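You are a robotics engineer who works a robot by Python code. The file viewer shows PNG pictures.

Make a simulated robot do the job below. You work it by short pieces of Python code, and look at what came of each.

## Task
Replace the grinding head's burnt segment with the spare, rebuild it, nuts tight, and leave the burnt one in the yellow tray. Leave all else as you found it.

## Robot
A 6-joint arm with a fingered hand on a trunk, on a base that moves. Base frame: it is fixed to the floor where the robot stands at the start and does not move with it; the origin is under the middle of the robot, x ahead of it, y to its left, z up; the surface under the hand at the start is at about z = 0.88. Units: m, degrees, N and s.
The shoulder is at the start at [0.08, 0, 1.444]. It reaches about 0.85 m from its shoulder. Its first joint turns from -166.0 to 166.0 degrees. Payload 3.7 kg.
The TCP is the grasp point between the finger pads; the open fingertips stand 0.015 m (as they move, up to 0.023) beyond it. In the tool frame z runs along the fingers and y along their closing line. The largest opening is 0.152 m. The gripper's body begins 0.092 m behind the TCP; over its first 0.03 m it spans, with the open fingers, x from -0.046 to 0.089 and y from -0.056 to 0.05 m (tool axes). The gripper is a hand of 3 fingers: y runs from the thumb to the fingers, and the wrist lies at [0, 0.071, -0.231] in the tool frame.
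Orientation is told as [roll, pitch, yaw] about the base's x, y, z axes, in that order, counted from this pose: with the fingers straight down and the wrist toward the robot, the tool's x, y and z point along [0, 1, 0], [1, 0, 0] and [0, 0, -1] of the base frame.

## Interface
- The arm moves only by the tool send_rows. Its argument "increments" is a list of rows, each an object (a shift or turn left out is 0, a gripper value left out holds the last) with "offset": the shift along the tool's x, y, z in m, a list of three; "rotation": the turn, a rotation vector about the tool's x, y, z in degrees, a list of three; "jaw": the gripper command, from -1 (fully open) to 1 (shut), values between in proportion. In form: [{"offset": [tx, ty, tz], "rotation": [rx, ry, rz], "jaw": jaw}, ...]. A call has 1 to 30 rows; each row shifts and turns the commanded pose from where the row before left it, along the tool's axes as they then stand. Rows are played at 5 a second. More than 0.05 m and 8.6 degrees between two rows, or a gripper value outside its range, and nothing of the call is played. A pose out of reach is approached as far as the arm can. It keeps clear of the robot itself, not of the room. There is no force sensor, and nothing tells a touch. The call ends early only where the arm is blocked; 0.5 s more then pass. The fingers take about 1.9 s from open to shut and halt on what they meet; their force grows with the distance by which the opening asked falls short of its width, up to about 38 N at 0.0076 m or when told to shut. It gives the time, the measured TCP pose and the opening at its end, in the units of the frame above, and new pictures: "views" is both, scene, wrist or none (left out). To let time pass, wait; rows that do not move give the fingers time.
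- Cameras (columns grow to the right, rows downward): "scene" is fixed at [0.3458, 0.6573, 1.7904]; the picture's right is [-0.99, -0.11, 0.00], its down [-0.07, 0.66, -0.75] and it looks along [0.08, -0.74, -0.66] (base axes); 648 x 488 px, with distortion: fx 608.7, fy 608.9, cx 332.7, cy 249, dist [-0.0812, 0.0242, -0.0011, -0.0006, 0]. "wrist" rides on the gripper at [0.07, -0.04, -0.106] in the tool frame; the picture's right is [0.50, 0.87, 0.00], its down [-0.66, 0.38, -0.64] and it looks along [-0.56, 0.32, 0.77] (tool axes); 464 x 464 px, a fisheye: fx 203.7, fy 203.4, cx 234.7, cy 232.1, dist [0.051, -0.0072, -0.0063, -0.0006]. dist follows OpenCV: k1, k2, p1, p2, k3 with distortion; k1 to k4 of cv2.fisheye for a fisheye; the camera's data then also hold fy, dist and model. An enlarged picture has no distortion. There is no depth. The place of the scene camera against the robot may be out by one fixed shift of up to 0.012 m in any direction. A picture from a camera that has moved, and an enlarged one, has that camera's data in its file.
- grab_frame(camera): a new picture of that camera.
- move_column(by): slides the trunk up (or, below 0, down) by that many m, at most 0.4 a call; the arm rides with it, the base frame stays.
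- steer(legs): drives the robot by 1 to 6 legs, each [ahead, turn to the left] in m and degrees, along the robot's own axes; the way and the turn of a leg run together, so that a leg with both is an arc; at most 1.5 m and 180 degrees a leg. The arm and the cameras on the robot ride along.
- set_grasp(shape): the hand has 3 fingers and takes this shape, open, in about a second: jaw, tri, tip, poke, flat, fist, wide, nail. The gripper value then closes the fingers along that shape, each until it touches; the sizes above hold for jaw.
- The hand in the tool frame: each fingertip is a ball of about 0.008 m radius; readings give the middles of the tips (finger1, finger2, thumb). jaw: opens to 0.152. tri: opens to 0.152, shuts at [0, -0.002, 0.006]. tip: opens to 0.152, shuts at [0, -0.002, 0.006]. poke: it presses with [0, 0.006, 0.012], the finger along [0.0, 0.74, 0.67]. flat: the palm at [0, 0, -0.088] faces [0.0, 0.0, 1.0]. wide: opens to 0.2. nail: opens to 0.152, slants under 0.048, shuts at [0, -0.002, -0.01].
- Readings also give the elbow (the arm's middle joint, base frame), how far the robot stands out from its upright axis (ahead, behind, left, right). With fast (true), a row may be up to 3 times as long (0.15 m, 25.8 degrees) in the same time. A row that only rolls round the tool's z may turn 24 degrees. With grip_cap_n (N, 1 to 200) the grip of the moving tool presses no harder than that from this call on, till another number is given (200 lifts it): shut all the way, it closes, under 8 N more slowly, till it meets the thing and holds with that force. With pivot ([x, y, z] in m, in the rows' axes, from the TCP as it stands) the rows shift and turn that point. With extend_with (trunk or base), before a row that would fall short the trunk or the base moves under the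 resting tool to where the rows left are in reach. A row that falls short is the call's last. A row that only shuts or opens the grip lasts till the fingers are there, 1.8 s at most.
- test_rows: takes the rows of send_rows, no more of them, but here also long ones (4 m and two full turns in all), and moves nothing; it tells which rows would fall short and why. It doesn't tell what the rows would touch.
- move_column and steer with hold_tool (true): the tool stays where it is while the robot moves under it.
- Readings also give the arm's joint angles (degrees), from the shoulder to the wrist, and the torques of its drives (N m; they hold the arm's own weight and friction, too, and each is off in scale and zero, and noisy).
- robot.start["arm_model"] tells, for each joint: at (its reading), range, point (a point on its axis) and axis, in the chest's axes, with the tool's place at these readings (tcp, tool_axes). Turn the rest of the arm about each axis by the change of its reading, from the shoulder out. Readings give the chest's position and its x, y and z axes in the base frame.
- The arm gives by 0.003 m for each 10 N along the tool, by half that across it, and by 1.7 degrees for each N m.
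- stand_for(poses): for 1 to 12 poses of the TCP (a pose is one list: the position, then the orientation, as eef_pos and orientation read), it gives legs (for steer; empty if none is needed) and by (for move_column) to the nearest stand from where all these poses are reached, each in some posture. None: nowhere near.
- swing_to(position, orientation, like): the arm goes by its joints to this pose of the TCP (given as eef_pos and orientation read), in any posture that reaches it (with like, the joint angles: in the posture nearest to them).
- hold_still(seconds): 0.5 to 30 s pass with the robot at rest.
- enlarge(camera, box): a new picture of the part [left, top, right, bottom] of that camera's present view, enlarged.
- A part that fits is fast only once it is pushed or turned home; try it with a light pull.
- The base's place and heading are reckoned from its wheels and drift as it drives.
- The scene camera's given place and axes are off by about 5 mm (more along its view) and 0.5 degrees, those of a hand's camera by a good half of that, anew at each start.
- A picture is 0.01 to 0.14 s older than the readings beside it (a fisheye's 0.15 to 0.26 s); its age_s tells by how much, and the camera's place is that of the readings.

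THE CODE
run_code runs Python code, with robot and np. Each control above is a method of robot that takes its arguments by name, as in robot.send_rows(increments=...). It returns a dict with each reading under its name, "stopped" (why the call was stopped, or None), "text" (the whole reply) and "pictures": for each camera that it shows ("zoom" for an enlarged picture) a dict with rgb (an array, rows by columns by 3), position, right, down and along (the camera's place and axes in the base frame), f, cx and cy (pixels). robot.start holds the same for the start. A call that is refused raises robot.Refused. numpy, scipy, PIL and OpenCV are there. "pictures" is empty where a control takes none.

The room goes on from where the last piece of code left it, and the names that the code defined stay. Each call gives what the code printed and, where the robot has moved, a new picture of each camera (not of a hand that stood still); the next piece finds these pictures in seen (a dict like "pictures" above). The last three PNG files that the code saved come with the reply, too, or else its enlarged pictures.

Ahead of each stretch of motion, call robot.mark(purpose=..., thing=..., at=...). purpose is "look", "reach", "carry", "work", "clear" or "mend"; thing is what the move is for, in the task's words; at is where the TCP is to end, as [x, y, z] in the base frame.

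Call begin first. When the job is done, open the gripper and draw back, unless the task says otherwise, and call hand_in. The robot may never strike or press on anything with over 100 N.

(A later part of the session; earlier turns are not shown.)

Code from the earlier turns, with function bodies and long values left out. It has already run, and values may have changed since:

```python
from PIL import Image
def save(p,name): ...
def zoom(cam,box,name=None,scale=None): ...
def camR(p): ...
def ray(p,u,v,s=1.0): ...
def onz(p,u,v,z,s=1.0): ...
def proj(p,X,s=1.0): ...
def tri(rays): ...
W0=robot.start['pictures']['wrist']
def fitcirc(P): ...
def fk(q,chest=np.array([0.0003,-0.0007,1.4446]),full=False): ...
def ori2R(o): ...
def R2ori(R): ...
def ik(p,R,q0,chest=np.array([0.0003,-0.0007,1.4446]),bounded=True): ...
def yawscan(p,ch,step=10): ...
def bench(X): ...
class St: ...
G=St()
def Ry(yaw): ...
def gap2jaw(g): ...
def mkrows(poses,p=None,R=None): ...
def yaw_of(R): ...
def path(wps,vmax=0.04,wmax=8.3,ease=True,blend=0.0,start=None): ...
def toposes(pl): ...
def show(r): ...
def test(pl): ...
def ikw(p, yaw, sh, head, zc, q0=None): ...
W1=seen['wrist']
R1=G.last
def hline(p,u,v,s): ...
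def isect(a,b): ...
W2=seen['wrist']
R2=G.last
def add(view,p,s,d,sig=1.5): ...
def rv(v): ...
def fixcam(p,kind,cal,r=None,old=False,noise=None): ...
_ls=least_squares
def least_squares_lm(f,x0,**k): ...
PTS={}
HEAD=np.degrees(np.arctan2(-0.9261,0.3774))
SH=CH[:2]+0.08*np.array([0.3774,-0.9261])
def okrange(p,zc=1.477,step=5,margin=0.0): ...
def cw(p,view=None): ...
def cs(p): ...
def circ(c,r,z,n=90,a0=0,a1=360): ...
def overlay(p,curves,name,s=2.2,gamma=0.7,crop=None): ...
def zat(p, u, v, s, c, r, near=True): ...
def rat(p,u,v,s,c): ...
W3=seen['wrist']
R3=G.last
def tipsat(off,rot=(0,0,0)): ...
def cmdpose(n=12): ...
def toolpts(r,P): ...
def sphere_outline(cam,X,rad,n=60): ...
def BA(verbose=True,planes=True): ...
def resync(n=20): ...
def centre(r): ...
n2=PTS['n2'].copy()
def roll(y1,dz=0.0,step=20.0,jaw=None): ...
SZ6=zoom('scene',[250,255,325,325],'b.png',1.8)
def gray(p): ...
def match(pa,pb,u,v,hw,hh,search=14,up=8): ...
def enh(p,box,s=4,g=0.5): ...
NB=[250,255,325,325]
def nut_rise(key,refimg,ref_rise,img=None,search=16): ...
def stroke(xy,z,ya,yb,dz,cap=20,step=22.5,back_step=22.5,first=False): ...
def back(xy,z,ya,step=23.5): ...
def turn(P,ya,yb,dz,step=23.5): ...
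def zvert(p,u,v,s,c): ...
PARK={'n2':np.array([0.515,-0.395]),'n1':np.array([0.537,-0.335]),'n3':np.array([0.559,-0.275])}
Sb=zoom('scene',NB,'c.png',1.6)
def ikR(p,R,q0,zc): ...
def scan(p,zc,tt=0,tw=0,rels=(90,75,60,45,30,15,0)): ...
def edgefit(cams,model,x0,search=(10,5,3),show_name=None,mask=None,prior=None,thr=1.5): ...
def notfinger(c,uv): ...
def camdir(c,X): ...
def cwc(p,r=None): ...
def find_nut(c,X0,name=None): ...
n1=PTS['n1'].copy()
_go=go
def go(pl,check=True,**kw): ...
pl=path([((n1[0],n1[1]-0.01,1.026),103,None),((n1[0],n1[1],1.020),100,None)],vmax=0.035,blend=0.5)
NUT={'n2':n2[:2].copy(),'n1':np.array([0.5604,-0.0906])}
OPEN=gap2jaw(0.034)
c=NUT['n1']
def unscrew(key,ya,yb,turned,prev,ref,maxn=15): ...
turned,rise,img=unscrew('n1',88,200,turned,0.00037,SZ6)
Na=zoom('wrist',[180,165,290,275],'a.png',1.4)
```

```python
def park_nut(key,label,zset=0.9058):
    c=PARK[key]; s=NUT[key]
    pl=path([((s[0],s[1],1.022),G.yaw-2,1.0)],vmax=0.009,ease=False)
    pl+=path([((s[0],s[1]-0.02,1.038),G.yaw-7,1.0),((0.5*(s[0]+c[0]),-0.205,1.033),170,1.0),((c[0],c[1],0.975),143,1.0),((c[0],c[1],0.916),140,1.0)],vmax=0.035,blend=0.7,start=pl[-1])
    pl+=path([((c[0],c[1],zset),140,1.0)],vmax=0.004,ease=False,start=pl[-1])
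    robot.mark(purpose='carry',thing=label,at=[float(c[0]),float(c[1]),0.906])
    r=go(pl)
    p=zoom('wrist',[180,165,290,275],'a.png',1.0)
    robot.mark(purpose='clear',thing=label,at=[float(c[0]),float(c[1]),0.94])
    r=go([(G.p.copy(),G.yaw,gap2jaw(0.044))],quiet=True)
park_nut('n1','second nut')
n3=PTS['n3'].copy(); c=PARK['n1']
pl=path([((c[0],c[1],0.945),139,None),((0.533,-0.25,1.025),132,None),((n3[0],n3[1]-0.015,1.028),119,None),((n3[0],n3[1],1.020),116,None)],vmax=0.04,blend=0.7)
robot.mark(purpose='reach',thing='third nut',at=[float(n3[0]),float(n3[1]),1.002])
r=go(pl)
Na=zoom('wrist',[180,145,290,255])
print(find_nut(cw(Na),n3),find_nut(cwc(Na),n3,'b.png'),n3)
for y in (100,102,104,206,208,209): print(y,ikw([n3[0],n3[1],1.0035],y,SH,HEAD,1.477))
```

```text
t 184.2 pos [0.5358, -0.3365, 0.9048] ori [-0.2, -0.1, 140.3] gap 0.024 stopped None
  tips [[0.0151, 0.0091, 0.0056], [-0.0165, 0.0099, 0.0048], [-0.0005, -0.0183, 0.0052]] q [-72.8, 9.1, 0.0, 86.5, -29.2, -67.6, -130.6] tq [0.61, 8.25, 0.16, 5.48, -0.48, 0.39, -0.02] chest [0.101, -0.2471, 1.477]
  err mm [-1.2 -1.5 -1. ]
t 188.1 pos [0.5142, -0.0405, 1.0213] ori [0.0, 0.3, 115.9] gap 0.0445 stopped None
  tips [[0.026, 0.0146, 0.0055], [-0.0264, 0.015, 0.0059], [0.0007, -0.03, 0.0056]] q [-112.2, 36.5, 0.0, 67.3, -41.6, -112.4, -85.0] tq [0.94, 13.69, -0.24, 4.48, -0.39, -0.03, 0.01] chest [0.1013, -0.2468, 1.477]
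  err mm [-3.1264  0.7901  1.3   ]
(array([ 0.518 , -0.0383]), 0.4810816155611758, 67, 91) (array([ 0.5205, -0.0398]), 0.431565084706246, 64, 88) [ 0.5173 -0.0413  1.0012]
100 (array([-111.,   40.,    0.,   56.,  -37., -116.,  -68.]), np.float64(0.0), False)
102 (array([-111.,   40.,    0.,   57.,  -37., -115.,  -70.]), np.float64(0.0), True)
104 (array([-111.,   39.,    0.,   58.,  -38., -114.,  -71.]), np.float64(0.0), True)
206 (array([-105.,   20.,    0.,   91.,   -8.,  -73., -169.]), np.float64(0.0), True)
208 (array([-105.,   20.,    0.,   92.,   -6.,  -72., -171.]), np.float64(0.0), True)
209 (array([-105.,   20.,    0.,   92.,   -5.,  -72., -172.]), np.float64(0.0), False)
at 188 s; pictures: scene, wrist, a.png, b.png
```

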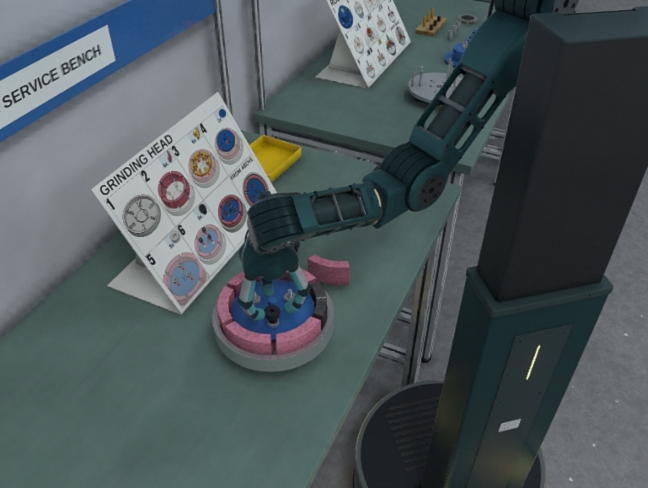

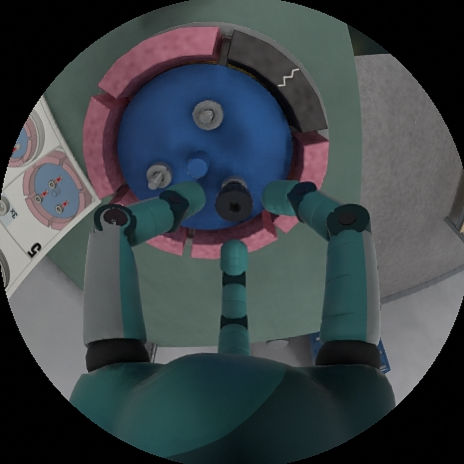

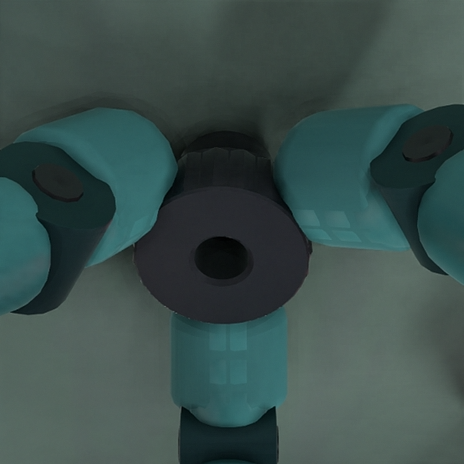

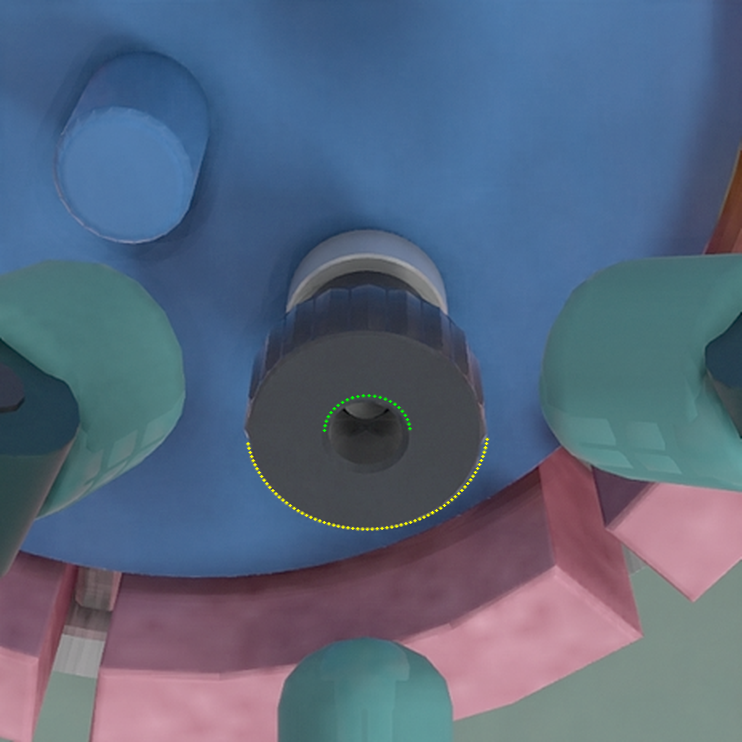

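```python
Ms=[];Ps=[]
for W,r in ((W0,robot.start),(W1,R1),(W2,R2),(W3,R3)):
    Rt=ori2R(r['orientation']); Ms.append(camR(W)@Rt); Ps.append(Rt.T@(W['position']-np.array(r['eef_pos'])))
print(np.array(Ps)); M=np.mean(Ms,0); U,S_,Vt=np.linalg.svd(M); MNT_R=U@Vt; MNT_P=np.mean(Ps,0); print(MNT_R)
def camat(p,P,R):
    q=dict(p); q['position']=np.array(P)+R@MNT_P; q['right'],q['down'],q['along']=MNT_R@R.T
    return cw(q)
def cwc(p): return camat(p,G.p,G.R)
print(Na['position'],G.p+G.R@MNT_P)
x=find_nut(cwc(Na),n3); print(x,n3)
```

```text
[[ 0.0703 -0.0401 -0.1063]
 [ 0.0677 -0.0407 -0.1059]
 [ 0.0686 -0.0391 -0.1062]
 [ 0.0696 -0.0393 -0.107 ]]
[[ 0.5001  0.8659 -0.0001]
 [-0.6634  0.3831 -0.6428]
 [-0.5565  0.3215  0.7661]]
[ 0.4715 -0.1054  1.1286] [ 0.4727 -0.1074  1.1264]
(array([ 0.5178, -0.0408]), 0.4186581437534918, 63, 93) [ 0.5173 -0.0413  1.0012]
at 188 s; pictures: none, as the robot has not moved
```

```python
MNT_P=np.array([0.070,-0.0402,-0.1062])
x=find_nut(cwc(Na),n3); print(x)
NUT['n3']=0.5*(x[0]+n3[:2]); c=NUT['n3']
r=go(path([((c[0],c[1],1.012),110,gap2jaw(0.038)),((c[0],c[1],1.0024),104,OPEN)],vmax=0.007,wmax=5))
robot.mark(purpose='work',thing='third nut',at=[float(c[0]),float(c[1]),1.003])
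r=go(turn(G.p,104,208,0.0004,step=16),grip_cap_n=200); turned=104
x=nut_rise('n3',SZ6,0.0,search=12); print(x[:3])
if 0.0002<x[0]<0.0006 and x[2]>0.7:
    turned,rise,img=unscrew('n3',104,208,turned,x[0],SZ6)
else: img=x[3]
Na=zoom('wrist',[180,165,290,275],'a.png',1.2); Image.fromarray(img['rgb']).save('b.png')
```

```text
(array([ 0.517 , -0.0417]), 0.40763772712855706, 62, 83)
t 189.9 pos [0.5155, -0.0427, 1.0027] ori [-0.1, -0.3, 104.0] gap 0.0355 stopped None
  tips [[0.0218, 0.0119, 0.0054], [-0.0227, 0.0128, 0.0064], [0.0002, -0.026, 0.0056]] q [-111.1, 38.8, 0.0, 59.0, -37.8, -114.4, -71.5] tq [0.35, 14.47, -0.21, 3.81, -0.6, -0.22, 0.09] chest [0.101, -0.2467, 1.477]
  err mm [-1.6829 -1.2081  0.3   ]
t 192.8 pos [0.5192, -0.0421, 1.0023] ori [0.1, 0.3, -152.0] gap 0.0234 stopped None
  tips [[0.0154, 0.0079, 0.0045], [-0.0164, 0.011, 0.0048], [-0.0002, -0.0152, 0.0038]] q [-105.1, 20.1, 0.0, 91.6, -6.4, -71.9, -171.1] tq [-1.9, 13.08, 0.1, 6.9, 1.1, 0.81, 0.46] chest [0.1019, -0.2455, 1.4773]
  err mm [ 2.0171 -0.6081 -0.5   ]
(np.float64(0.0004603659006997683), np.float64(0.35433907592454117), 0.935)
197.8 208 0.74 exp 0.72 -0.08 0.951 [0.5157, -0.0412, 1.0035] 1.0028 0.0267
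203.3 312 1.1 exp 1.08 0.5 0.919 [0.5171, -0.041, 1.0028] 1.0028 0.0272
208.7 416 1.57 exp 1.44 0.6 0.957 [0.5166, -0.0393, 1.0032] 1.0028 0.0225
213.4 520 1.75 exp 1.81 0.15 0.942 [0.5147, -0.0409, 1.003] 1.0028 0.0235
218.2 624 2.12 exp 2.17 -0.02 0.959 [0.5169, -0.0402, 1.0025] 1.0028 0.0234
223.2 728 2.58 exp 2.53 0.33 0.955 [0.5174, -0.0402, 1.0029] 1.0028 0.0221
228.0 832 2.95 exp 2.89 0.42 0.941 [0.5172, -0.041, 1.0015] 1.0028 0.0221
233.0 936 3.31 exp 3.25 0.25 0.94 [0.516, -0.0411, 1.0017] 1.0028 0.0223
237.8 1040 3.68 exp 3.61 0.33 0.946 [0.5167, -0.0409, 1.0021] 1.0028 0.0253
242.4 1144 3.87 exp 3.97 0.38 0.937 [0.5143, -0.0401, 1.0033] 1.0028 0.0236
247.1 1248 4.33 exp 4.33 0.73 0.945 [0.5181, -0.0402, 1.0031] 1.003 0.0245
251.9 1352 4.7 exp 4.69 0.56 0.932 [0.5166, -0.0412, 1.0047] 1.0034 0.0244
256.7 1456 4.97 exp 5.06 0.38 0.935 [0.5167, -0.0422, 1.0031] 1.005 0.0239
261.3 1560 6.91 exp 5.42 0.32 0.923 [0.516, -0.04, 1.0065] 1.0053 0.0216
at 261 s; pictures: scene, wrist, a.png, b.png
```

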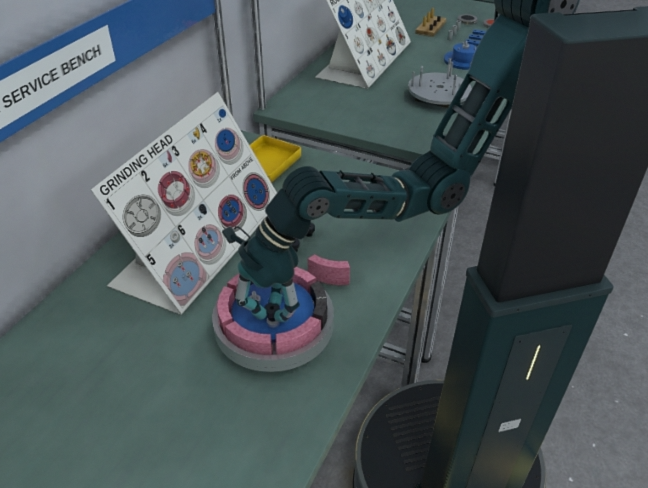

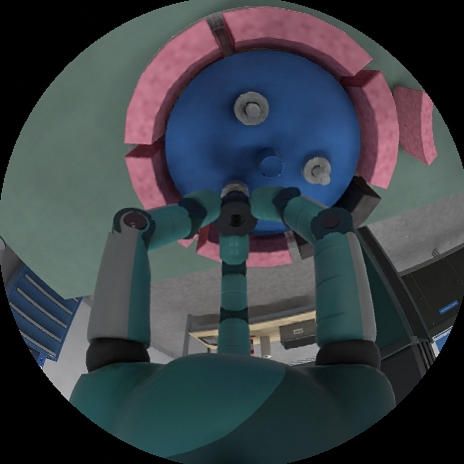

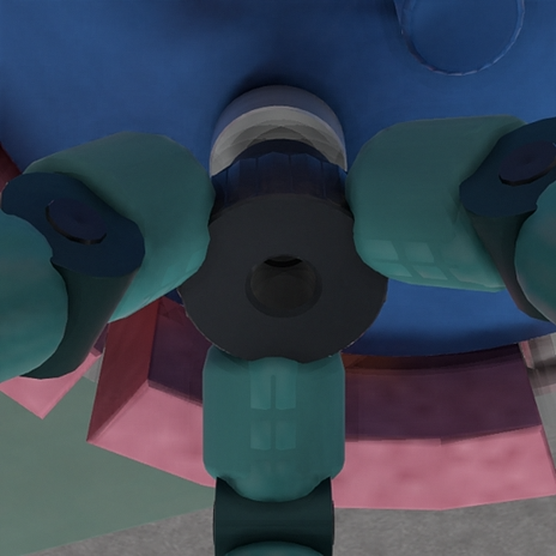

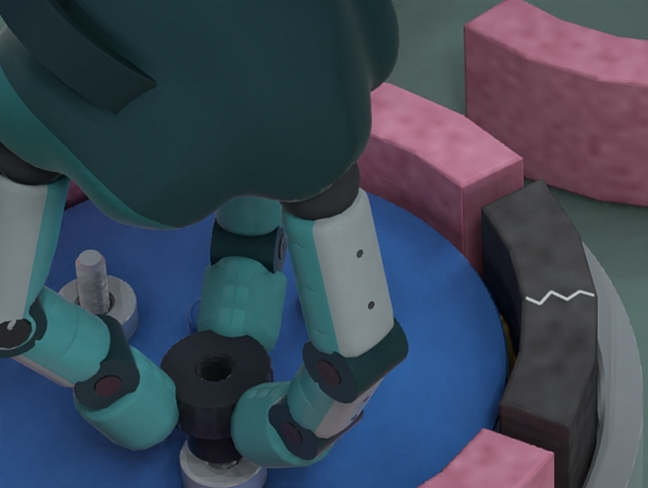

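```python
park_nut('n3','third nut',0.9068)
c=PARK['n3']; K=np.array([0.5258,-0.0786])
pl=path([((c[0],c[1],0.96),141,None),((c[0]-0.004,c[1]+0.025,1.02),148,None),((K[0],K[1]-0.02,1.03),160,None),((K[0],K[1],1.022),162,None)],vmax=0.04,blend=0.6)
robot.mark(purpose='reach',thing='blue plate',at=[float(K[0]),float(K[1]),0.985])
r=go(pl)
Wk=zoom('wrist',[150,120,320,290],'a.png',2.0); Gk=(G.p.copy(),G.R.copy())
Sk=zoom('scene',[233,265,313,335],'b.png',1.5)
for k in ('n1','n2','n3'): print(k,np.degrees(np.arctan2(*(PTS[k][:2]-K)[::-1])))
```

```text
t 265.2 pos [0.5607, -0.2771, 0.9092] ori [0.0, -0.2, 140.2] gap 0.0214 stopped None
  tips [[0.0176, 0.0101, 0.0067], [-0.0139, 0.0075, 0.0054], [-0.0005, -0.0178, 0.0064]] q [-81.4, 15.1, 0.0, 78.7, -33.0, -70.6, -121.9] tq [-0.06, 9.29, 0.0, 4.38, -0.53, 0.34, 0.03] chest [0.1014, -0.2465, 1.4783]
  err mm [ 1.7 -2.1  2.4]
t 269.0 pos [0.5238, -0.0774, 1.0215] ori [0.1, 0.0, 162.2] gap 0.043 stopped None
  tips [[0.025, 0.0146, 0.0059], [-0.0261, 0.014, 0.0062], [0.0004, -0.0299, 0.0061]] q [-106.9, 23.3, 0.0, 90.7, -32.6, -89.6, -130.2] tq [0.13, 11.21, 0.12, 5.23, -0.36, 0.43, 0.01] chest [0.1013, -0.2465, 1.4783]
  err mm [-2.   1.2 -0.5]
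n1 -17.64216255883707
n2 -137.3203107058763
n3 102.79565068662286
at 269 s; pictures: scene, wrist, a.png, b.png
```

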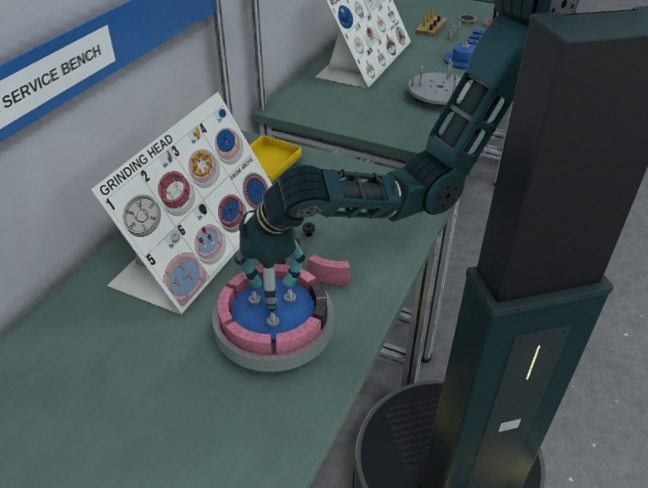

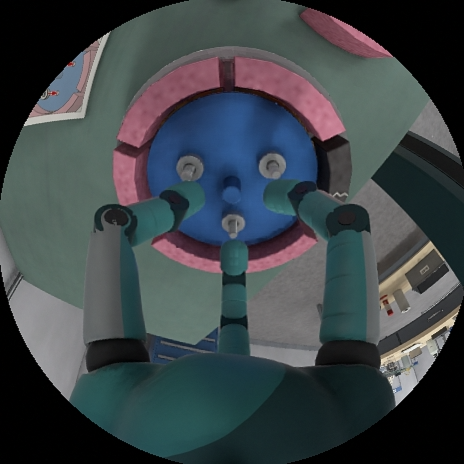

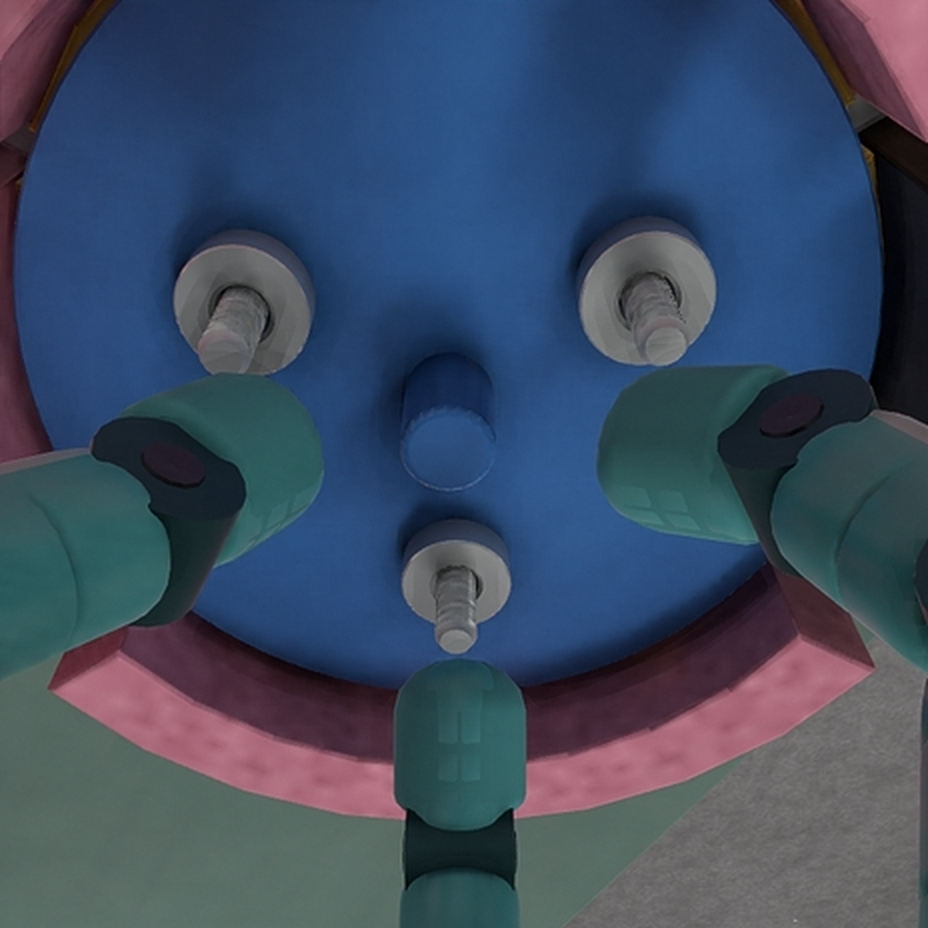

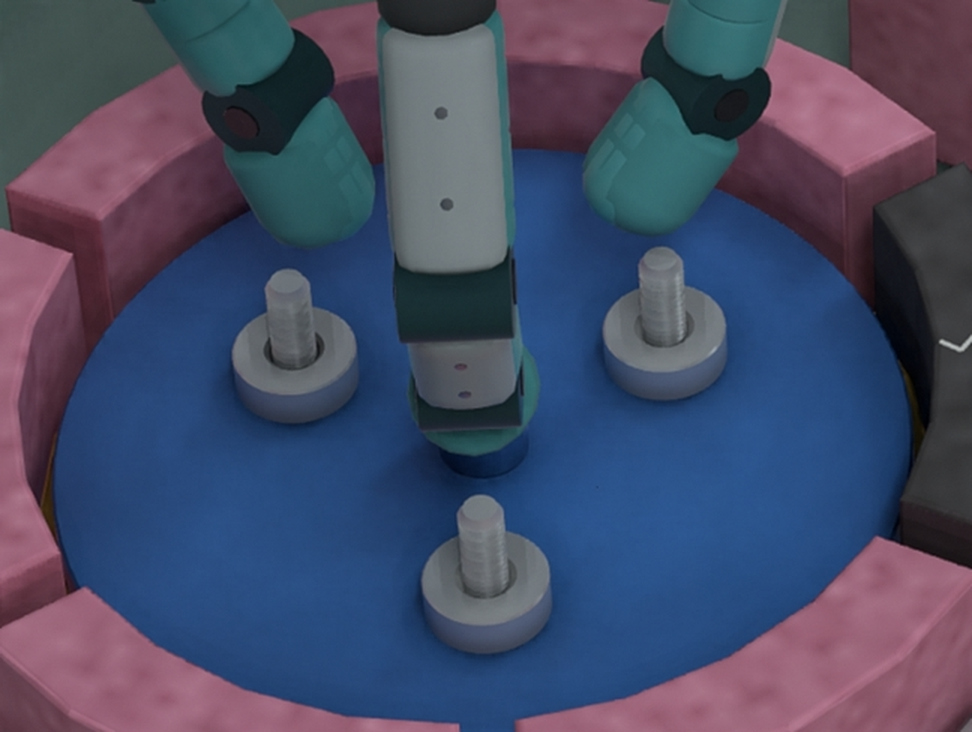

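```python
ck=camat(Wk,*Gk); csk=cs(Sk)
Wk2=zoom('wrist',[100,40,365,290]); ck2=camat(Wk2,*Gk)
def fit_ring(c,X0,r,z,name=None,a0=0,a1=360,search=(8,4,2),free=False):
    if free: return edgefit(c,lambda x,ci:[circ(x,x[2],z,80,a0,a1)],[X0[0],X0[1],r],search=search,show_name=name,mask=notfinger)
    return edgefit(c,lambda x,ci:[circ(x,r,z,80,a0,a1)],X0[:2],search=search,show_name=name,mask=notfinger)
print('plate',fit_ring(ck2,K,0.0755,0.9675,free=True))
print('plate scene',fit_ring(csk,K,0.0755,0.9675,free=True,a0=150,a1=390))
tips_w={'n1':(226,352),'n2':(665,346),'n3':(456,641)}; tips_s={'n1':(287,282),'n2':(661,260),'n3':(480,508)}
for k in tips_w: print(k,tri([ray(ck,*tips_w[k],2.0),ray(csk,*tips_s[k],1.5)]),onz(ck,*tips_w[k],0.9925,2.0),onz(csk,*tips_s[k],0.9925,1.5))
SPC={}
for k in ('n1','n2','n3'):
    a=camdir(ck,PTS[k]); 
    f=edgefit(ck,lambda x,ci:[circ(x,x[2],0.975,50,a-100,a+100),circ(x,x[2],0.9678,40,a+110,a+250)],[*PTS[k][:2],0.011],search=(6,3,2),mask=notfinger); SPC[k]=f[0]; print(k,f)
a=camdir(ck,K)
f=edgefit(ck,lambda x,ci:[circ(x,x[2],0.9868,50,a-85,a+85),circ(x,x[2],0.9678,40,a+110,a+250)],[*K,0.008],search=(6,3,2),mask=notfinger); print('knob',f)
overlay(ck,[circ(SPC[k],SPC[k][2],0.975,50) for k in SPC]+[circ(f[0],0.008,0.9868,40)]+[circ(SPC[k],0.005,0.975,24) for k in SPC],'a.png',2.0)
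for y in (108,112,116,120):
    print(y,[ikw([K[0],K[1],z],y,SH,HEAD,1.477)[0][5] for z in (0.985,1.0,1.02,1.04)])
```

```text
plate (array([ 0.5282, -0.0795,  0.076 ]), 0.03713803496329748, 59, 61)
plate scene (array([ 0.5258, -0.0785,  0.0754]), 0.12188032598009373, 55, 58)
n1 (array([ 0.5634, -0.0911,  0.991 ]), [np.float64(0.0010389140710983006), np.float64(0.0010389140710981152)]) [ 0.5642 -0.0916  0.9925] [ 0.5618 -0.0895  0.9925]
n2 (array([ 0.4988, -0.1049,  0.9909]), [np.float64(0.0008150814669678972), np.float64(0.0008150814669677393)]) [ 0.5001 -0.1053  0.9925] [ 0.4977 -0.1038  0.9925]
n3 (array([ 0.5185, -0.0417,  0.9918]), [np.float64(0.0009235213425435228), np.float64(0.0009235213425436258)]) [ 0.5195 -0.0421  0.9925] [ 0.5174 -0.0413  0.9925]
n1 (array([ 0.5634, -0.0906,  0.0099]), 0.533870489828429, 53, 77)
n2 (array([ 0.4992, -0.1041,  0.0103]), 0.5625791215813255, 70, 82)
n3 (array([ 0.5196, -0.0418,  0.011 ]), 0.105725414141251, 86, 90)
knob (array([ 0.5282, -0.079 ,  0.0083]), 0.1688440229891084, 88, 90)
108 [np.float64(-110.0), np.float64(-112.0), np.float64(-115.0), np.float64(-118.0)]
112 [np.float64(-108.0), np.float64(-110.0), np.float64(-113.0), np.float64(-116.0)]
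116 [np.float64(-106.0), np.float64(-109.0), np.float64(-112.0), np.float64(-114.0)]
120 [np.float64(-104.0), np.float64(-107.0), np.float64(-110.0), np.float64(-112.0)]
at 269 s; pictures: a.png
```

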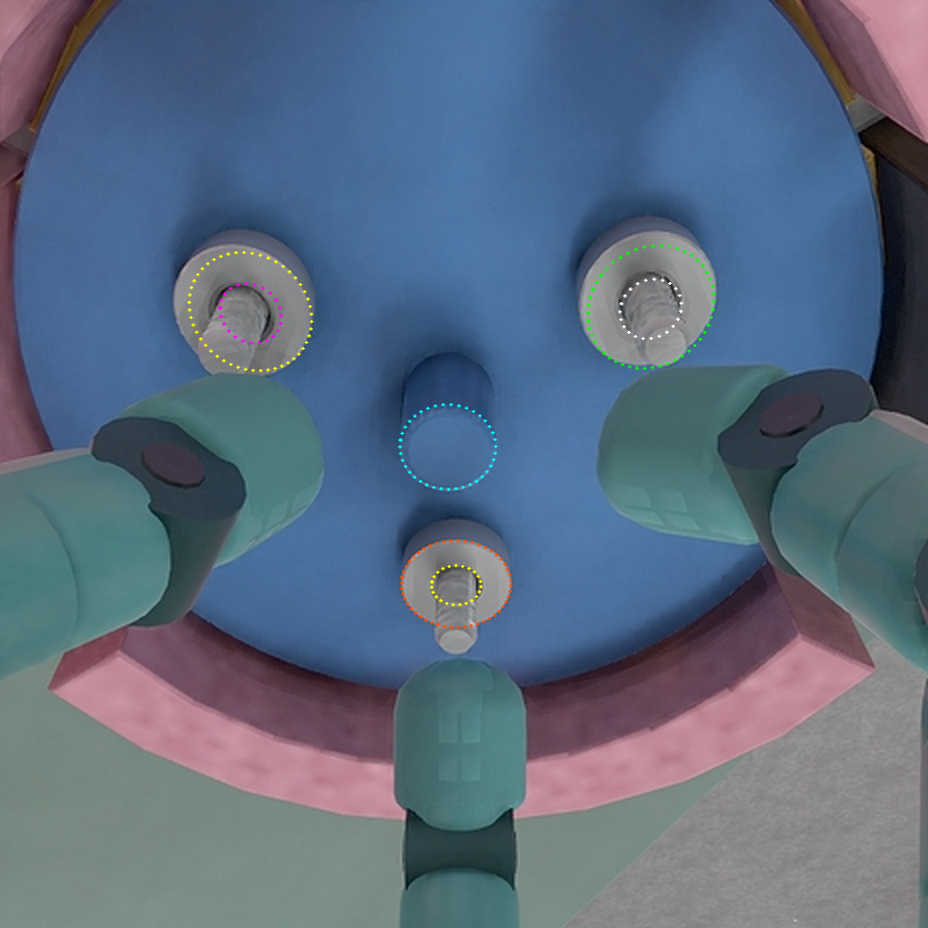

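```python
K=np.array([0.5258,-0.0785]); ZP=0.9678
pl=path([((K[0],K[1],1.013),116,gap2jaw(0.030))],vmax=0.01,wmax=8.3,ease=False)
pl+=path([((K[0],K[1],0.9855),114,gap2jaw(0.028))],vmax=0.011,start=pl[-1])
r=go(pl)
def locate_plate(name=None):
    p=zoom('wrist',[110,60,360,310]); c=cwc(p)
    f=edgefit(c,lambda x,ci:[circ(x,0.0755,x[2],160)],[K[0],K[1],ZP],search=(10,5,2),mask=notfinger,show_name=name)
    return f,p
f,Wp=locate_plate('a.png'); print(f,(f[0]-[K[0],K[1],ZP])*1000)
```

```text
t 271.4 pos [0.5257, -0.0804, 0.9858] ori [0.2, -0.2, 114.1] gap 0.0282 stopped None
  tips [[0.0199, 0.0115, 0.0065], [-0.0192, 0.011, 0.006], [0.0, -0.0218, 0.0057]] q [-107.7, 32.8, 0.0, 66.4, -40.1, -107.3, -83.9] tq [-0.5, 13.5, 0.1, 4.19, -0.47, -0.04, 0.0] chest [0.1011, -0.2464, 1.4783]
  err mm [-0.1 -1.9  0.3]
(array([ 0.5239, -0.0797,  0.9645]), 0.1781334318349286, 120, 129) [-1.8888 -1.1654 -3.3344]
at 271 s; pictures: scene, wrist, a.png
```

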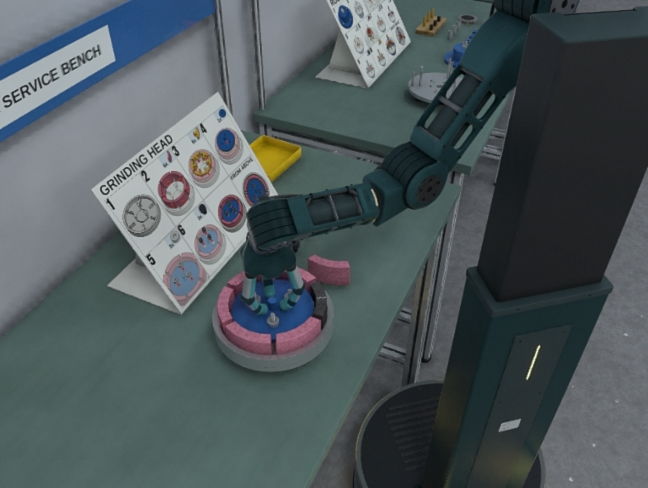

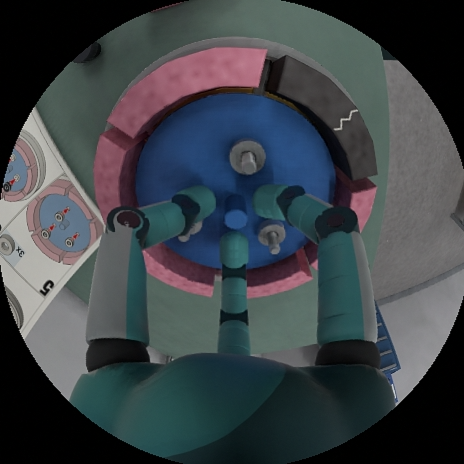

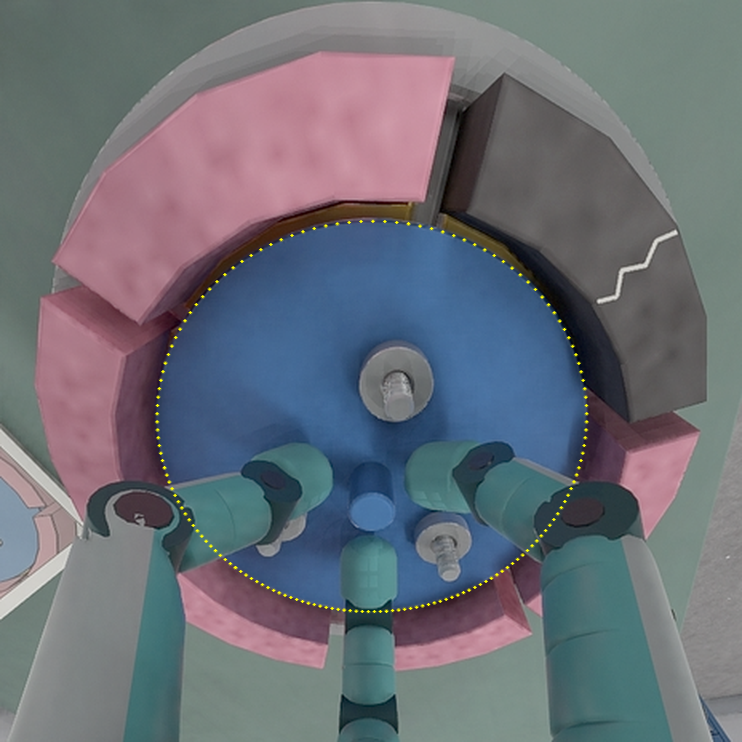

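```python
def find_knob(zp=ZP,K0=None,name=None,box=[180,165,290,275],cam=None):
    K0=K if K0 is None else K0
    p=zoom('wrist',box); c=cwc(p); a=camdir(c,K0)
    f=edgefit(c,lambda x,ci:[circ(x,0.0081,x[2]+0.019,50,a-85,a+85),circ(x,0.0081,x[2],40,a+110,a+250)],[*K0[:2],zp],search=(14,6,3),mask=notfinger,show_name=name,prior=[0.01,0.01,0.0005])
    return f,p
f,p=find_knob(name='a.png'); print(f,(f[0]-[K[0],K[1],ZP])*1000)
```

```text
(array([ 0.5243, -0.0805,  0.9682]), 0.991700617985866, 39, 77) [-1.4611 -1.9542  0.4389]
at 271 s; pictures: a.png
```

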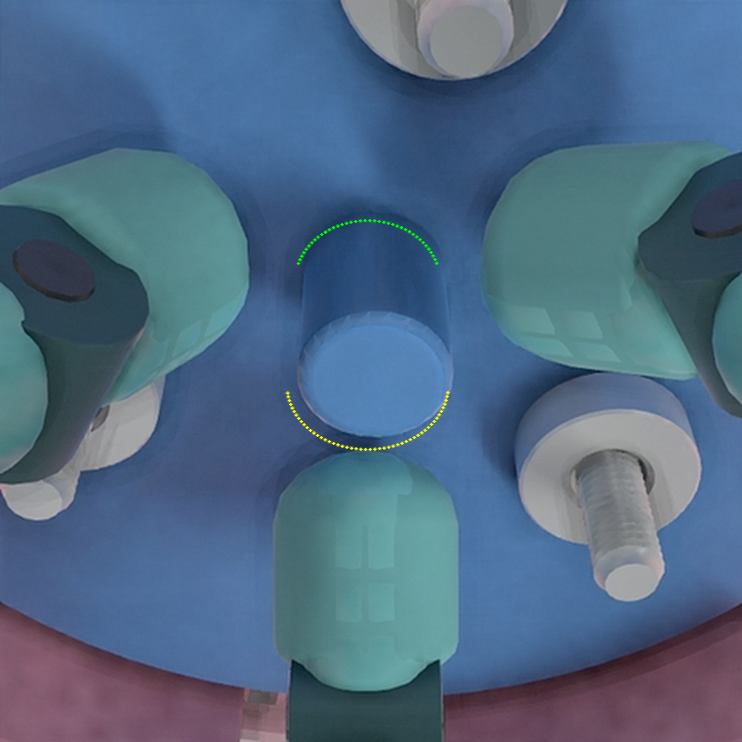

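```python
def pnp(p,obs,s,rot=True,P=None,R=None):
    P=G.p if P is None else P; R=G.R if R is None else R
    X=np.array([PTS[k] for k in obs]); uv=np.array(list(obs.values()),float)
    def f(x):
        c=camat(p,P+x[:3],rv(x[3:])@R)
        return np.r_[((proj(c,X,s)-uv)/1.5).ravel(),x[3:]/np.radians(0.3 if rot else 0.01)]
    r=_ls(f,np.zeros(6),x_scale=1e-3)
    return r.x[:3]*1000,np.degrees(r.x[3:]),np.abs(r.fun[:-3]).max()*1.5
obsP={'B.o1':(52,261),'B.i1':(139,324),'B.i2':(424,201),'B.o2':(455,57),'X.o1':(505,73),'X.i1':(469,210),'X.i2':(631,422),'X.o2':(706,401),'C.o1':(699,431),'C.i1':(626,452),'A.o2':(40,298),'A.i2':(122,354),'E.o1':(324,668),'D.o1':(531,634),'knob':(371,510)}
print(pnp(Wp,obsP,1.6))
Sa=zoom('scene',[240,260,315,330]); T=G.p+np.array(G.last['fingertips'])@G.R.T
overlay(cs(Sa),[sphere_outline(cs(Sa),X,0.008) for X in T]+[circ(K,0.008,0.9868,40)],'a.png',1.5)
```

```text
(array([1.9128, 1.1662, 2.6043]), array([0.0594, 0.0126, 0.4236]), np.float64(3.017682232207619))
at 271 s; pictures: a.png
```

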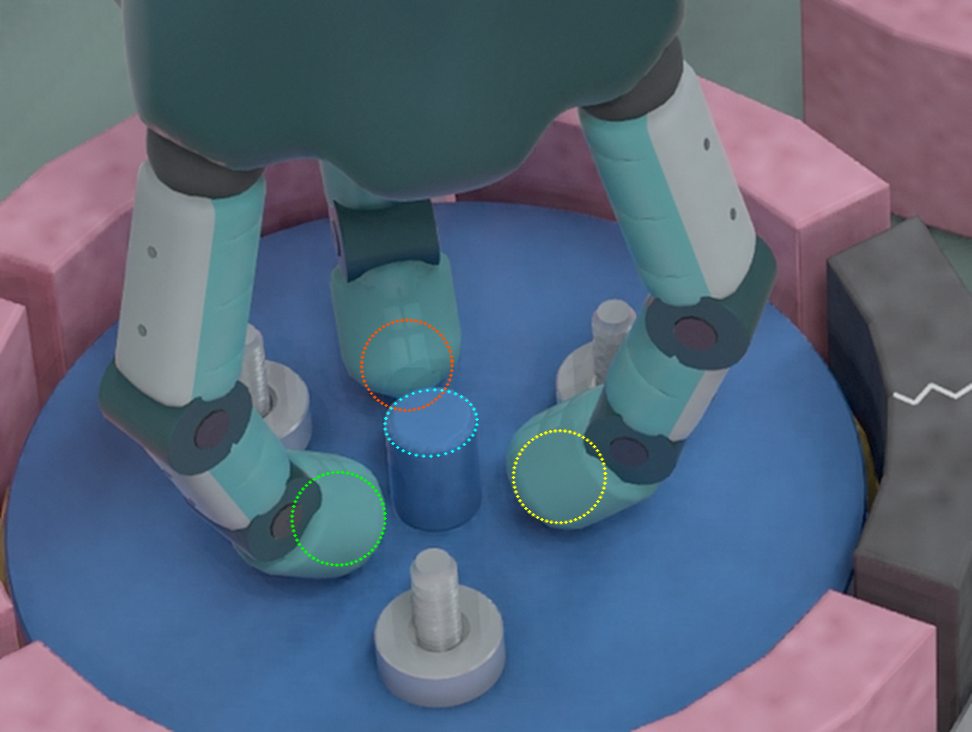

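```python
r=go([(G.p+np.array([-0.0018,-0.0012,-0.002]),G.yaw,gap2jaw(0.022))])
r=go([(G.p.copy(),G.yaw,1.0)],grip_cap_n=25)
GPK=(G.p.copy(),G.yaw)
Wp2=zoom('wrist',[110,60,360,310],'a.png',1.6); Wp3=zoom('wrist',[180,120,310,275],'b.png',1.6); Sp2=zoom('scene',[225,255,325,340],'c.png',1.3)
```

```text
t 272.1 pos [0.5243, -0.0815, 0.985] ori [0.1, -0.2, 114.1] gap 0.024 stopped None
  tips [[0.0143, 0.0086, 0.0036], [-0.0143, 0.0095, 0.0053], [0.0002, -0.0183, 0.0051]] q [-107.6, 32.3, 0.0, 67.2, -40.2, -107.3, -84.0] tq [0.23, 12.54, 0.13, 3.84, -0.54, -0.28, -0.08] chest [0.1012, -0.2464, 1.4783]
  err mm [ 0.3 -1.8  1.5]
t 272.8 pos [0.5248, -0.0797, 0.9838] ori [0.2, -0.2, 114.1] gap 0.0219 stopped None
  tips [[0.011, 0.0056, 0.0025], [-0.0125, 0.0068, 0.0044], [-0.0001, -0.0133, 0.0028]] q [-107.6, 32.2, 0.0, 67.0, -40.1, -107.2, -84.0] tq [0.77, 13.19, -0.27, 4.39, -0.94, -0.33, 0.03] chest [0.1004, -0.2466, 1.4771]
  err mm [0.8 0.  0.3]
at 273 s; pictures: scene, wrist, a.png, b.png, c.png
```

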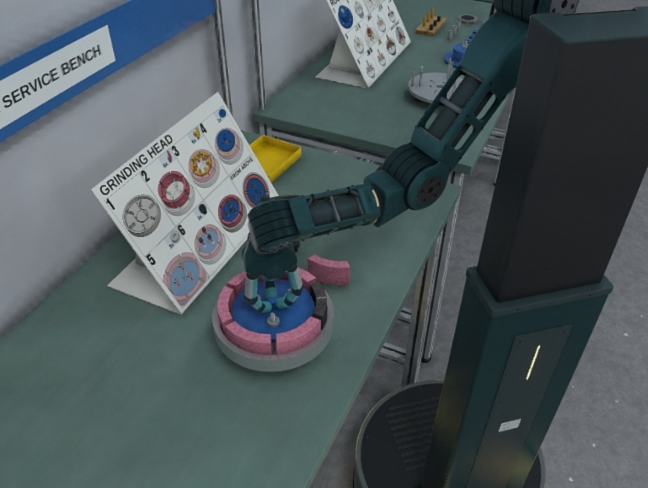

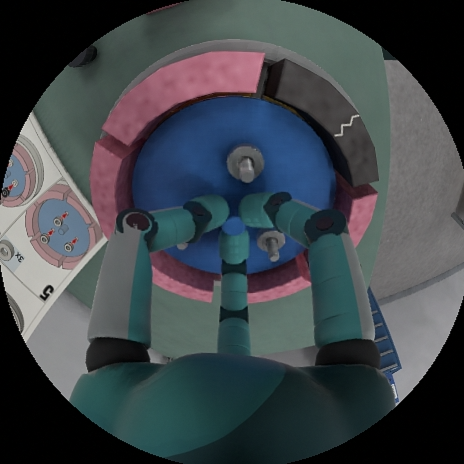

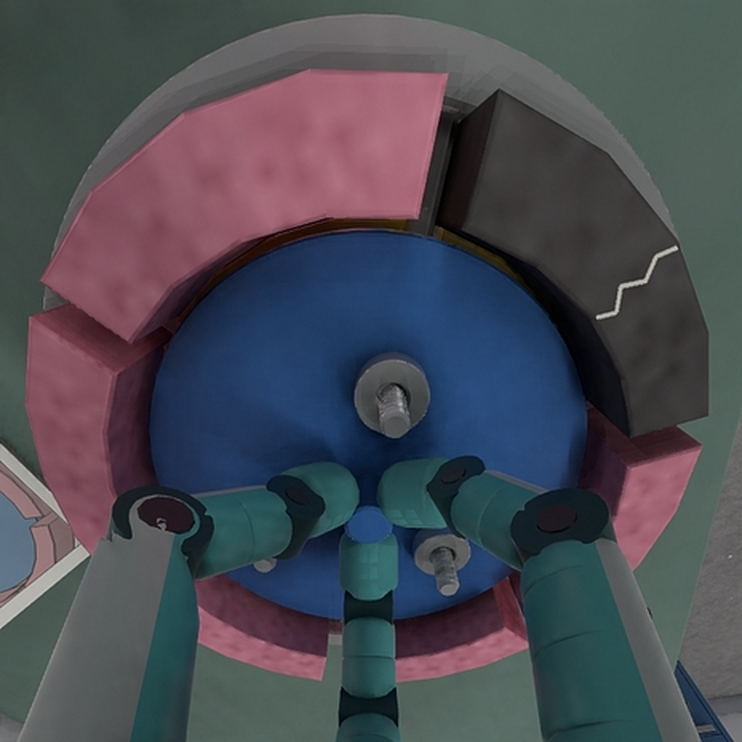

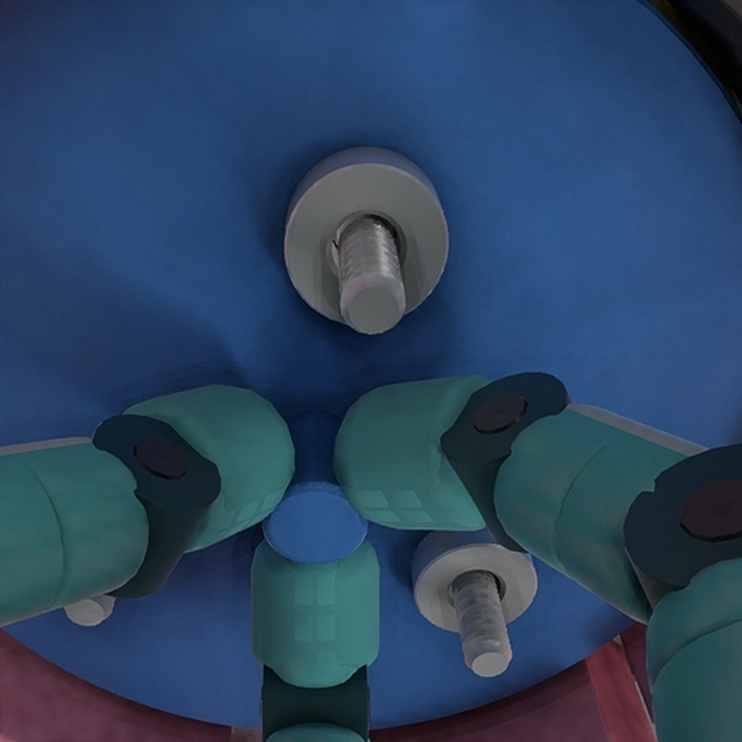

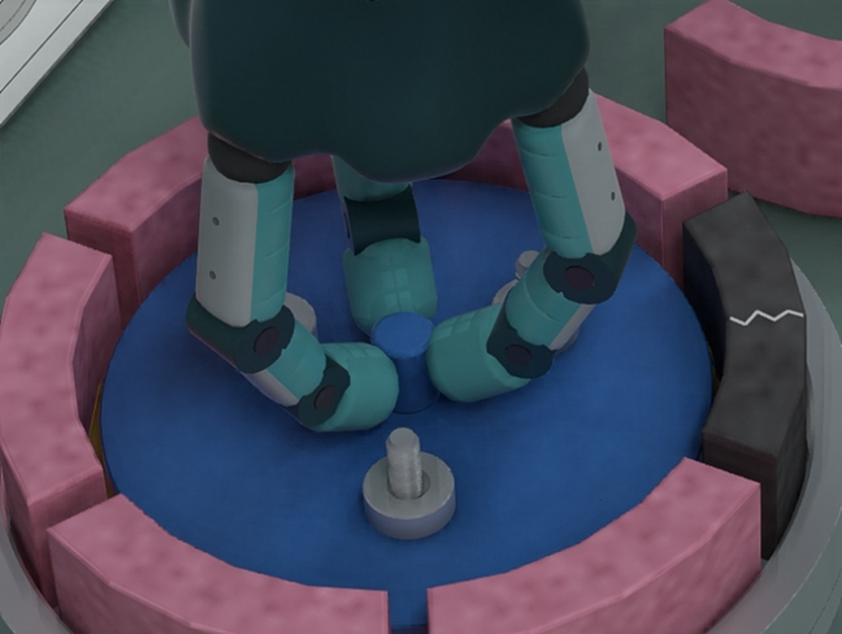

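```python
robot.mark(purpose='carry',thing='blue plate with spacers',at=[0.385,-0.40,0.91])
r=go(path([(G.p+[0,0,0.014],None,1.0)],vmax=0.004,ease=False))
Wl1=zoom('wrist',[110,60,360,310],'a.png',1.4); Sl1=zoom('scene',[225,255,325,340],'b.png',1.3); Gl1=G.p.copy()
```

```text
t 274.1 pos [0.5249, -0.0795, 0.9994] ori [0.2, -0.2, 114.0] gap 0.0215 stopped None
  tips [[0.011, 0.0056, 0.0025], [-0.0125, 0.0068, 0.0044], [-0.0001, -0.0133, 0.0028]] q [-107.7, 32.4, 0.0, 70.0, -40.8, -109.8, -86.0] tq [0.19, 15.11, -0.09, 5.8, -0.9, -0.21, -0.09] chest [0.1016, -0.2464, 1.478]
  err mm [0.9 0.2 1.9]
at 274 s; pictures: scene, wrist, a.png, b.png
```

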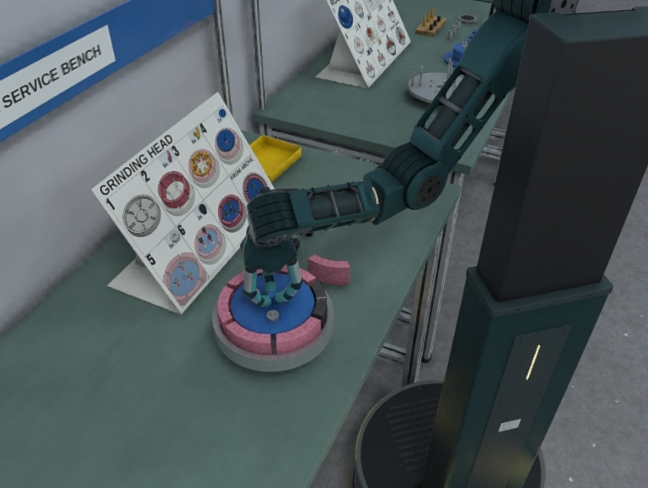

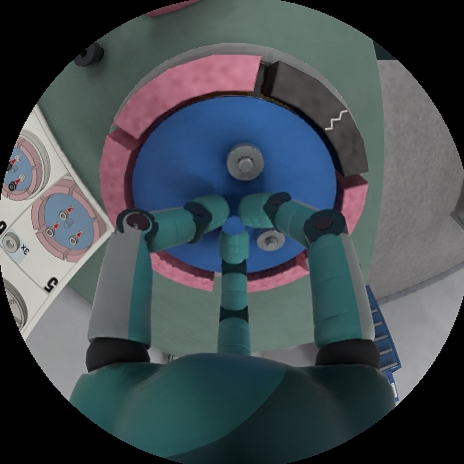

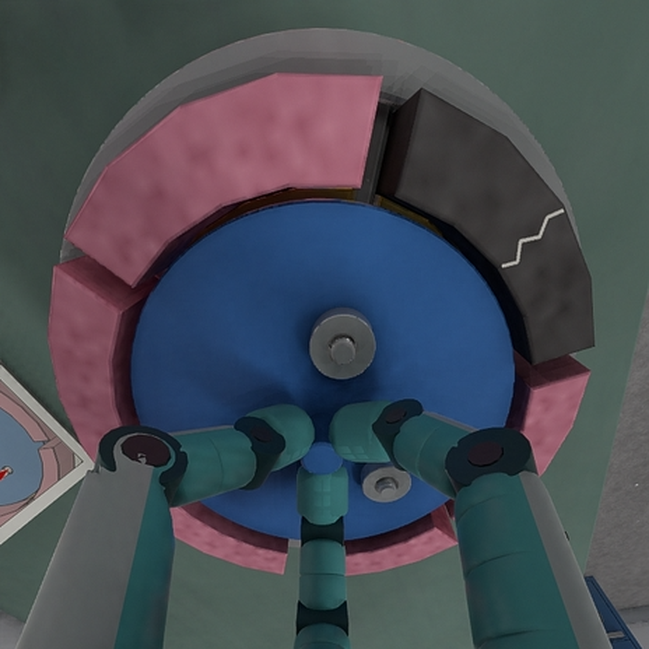

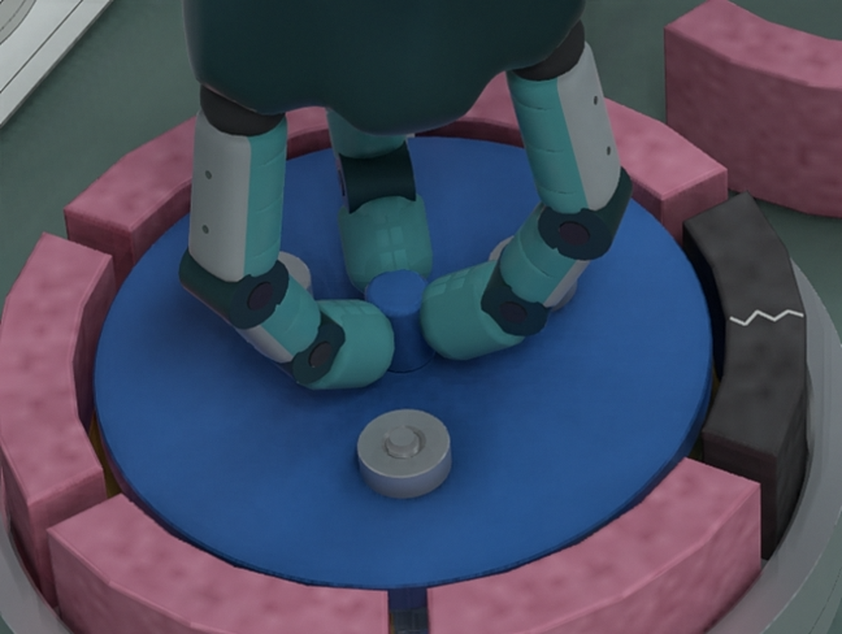

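```python
r=go(path([(G.p+[0,0,0.024],None,1.0)],vmax=0.005,ease=False))
Wl2=zoom('wrist',[110,60,360,310],'a.png',1.6); Wl2b=zoom('wrist',[180,120,310,275],'c.png',1.4); Sl2=zoom('scene',[225,245,325,340],'b.png',1.3); Gl2=G.p.copy()
```

```text
t 275.4 pos [0.5233, -0.0811, 1.0218] ori [0.2, -0.2, 114.1] gap 0.0215 stopped None
  tips [[0.011, 0.0056, 0.0025], [-0.0125, 0.0068, 0.0044], [-0.0001, -0.0133, 0.0028]] q [-107.7, 33.0, 0.0, 74.1, -42.0, -113.2, -89.3] tq [-0.18, 16.08, 0.42, 5.21, -0.94, -0.01, -0.02] chest [0.1012, -0.2464, 1.478]
  err mm [-0.7 -1.4  0.3]
at 275 s; pictures: scene, wrist, a.png, c.png, b.png
```

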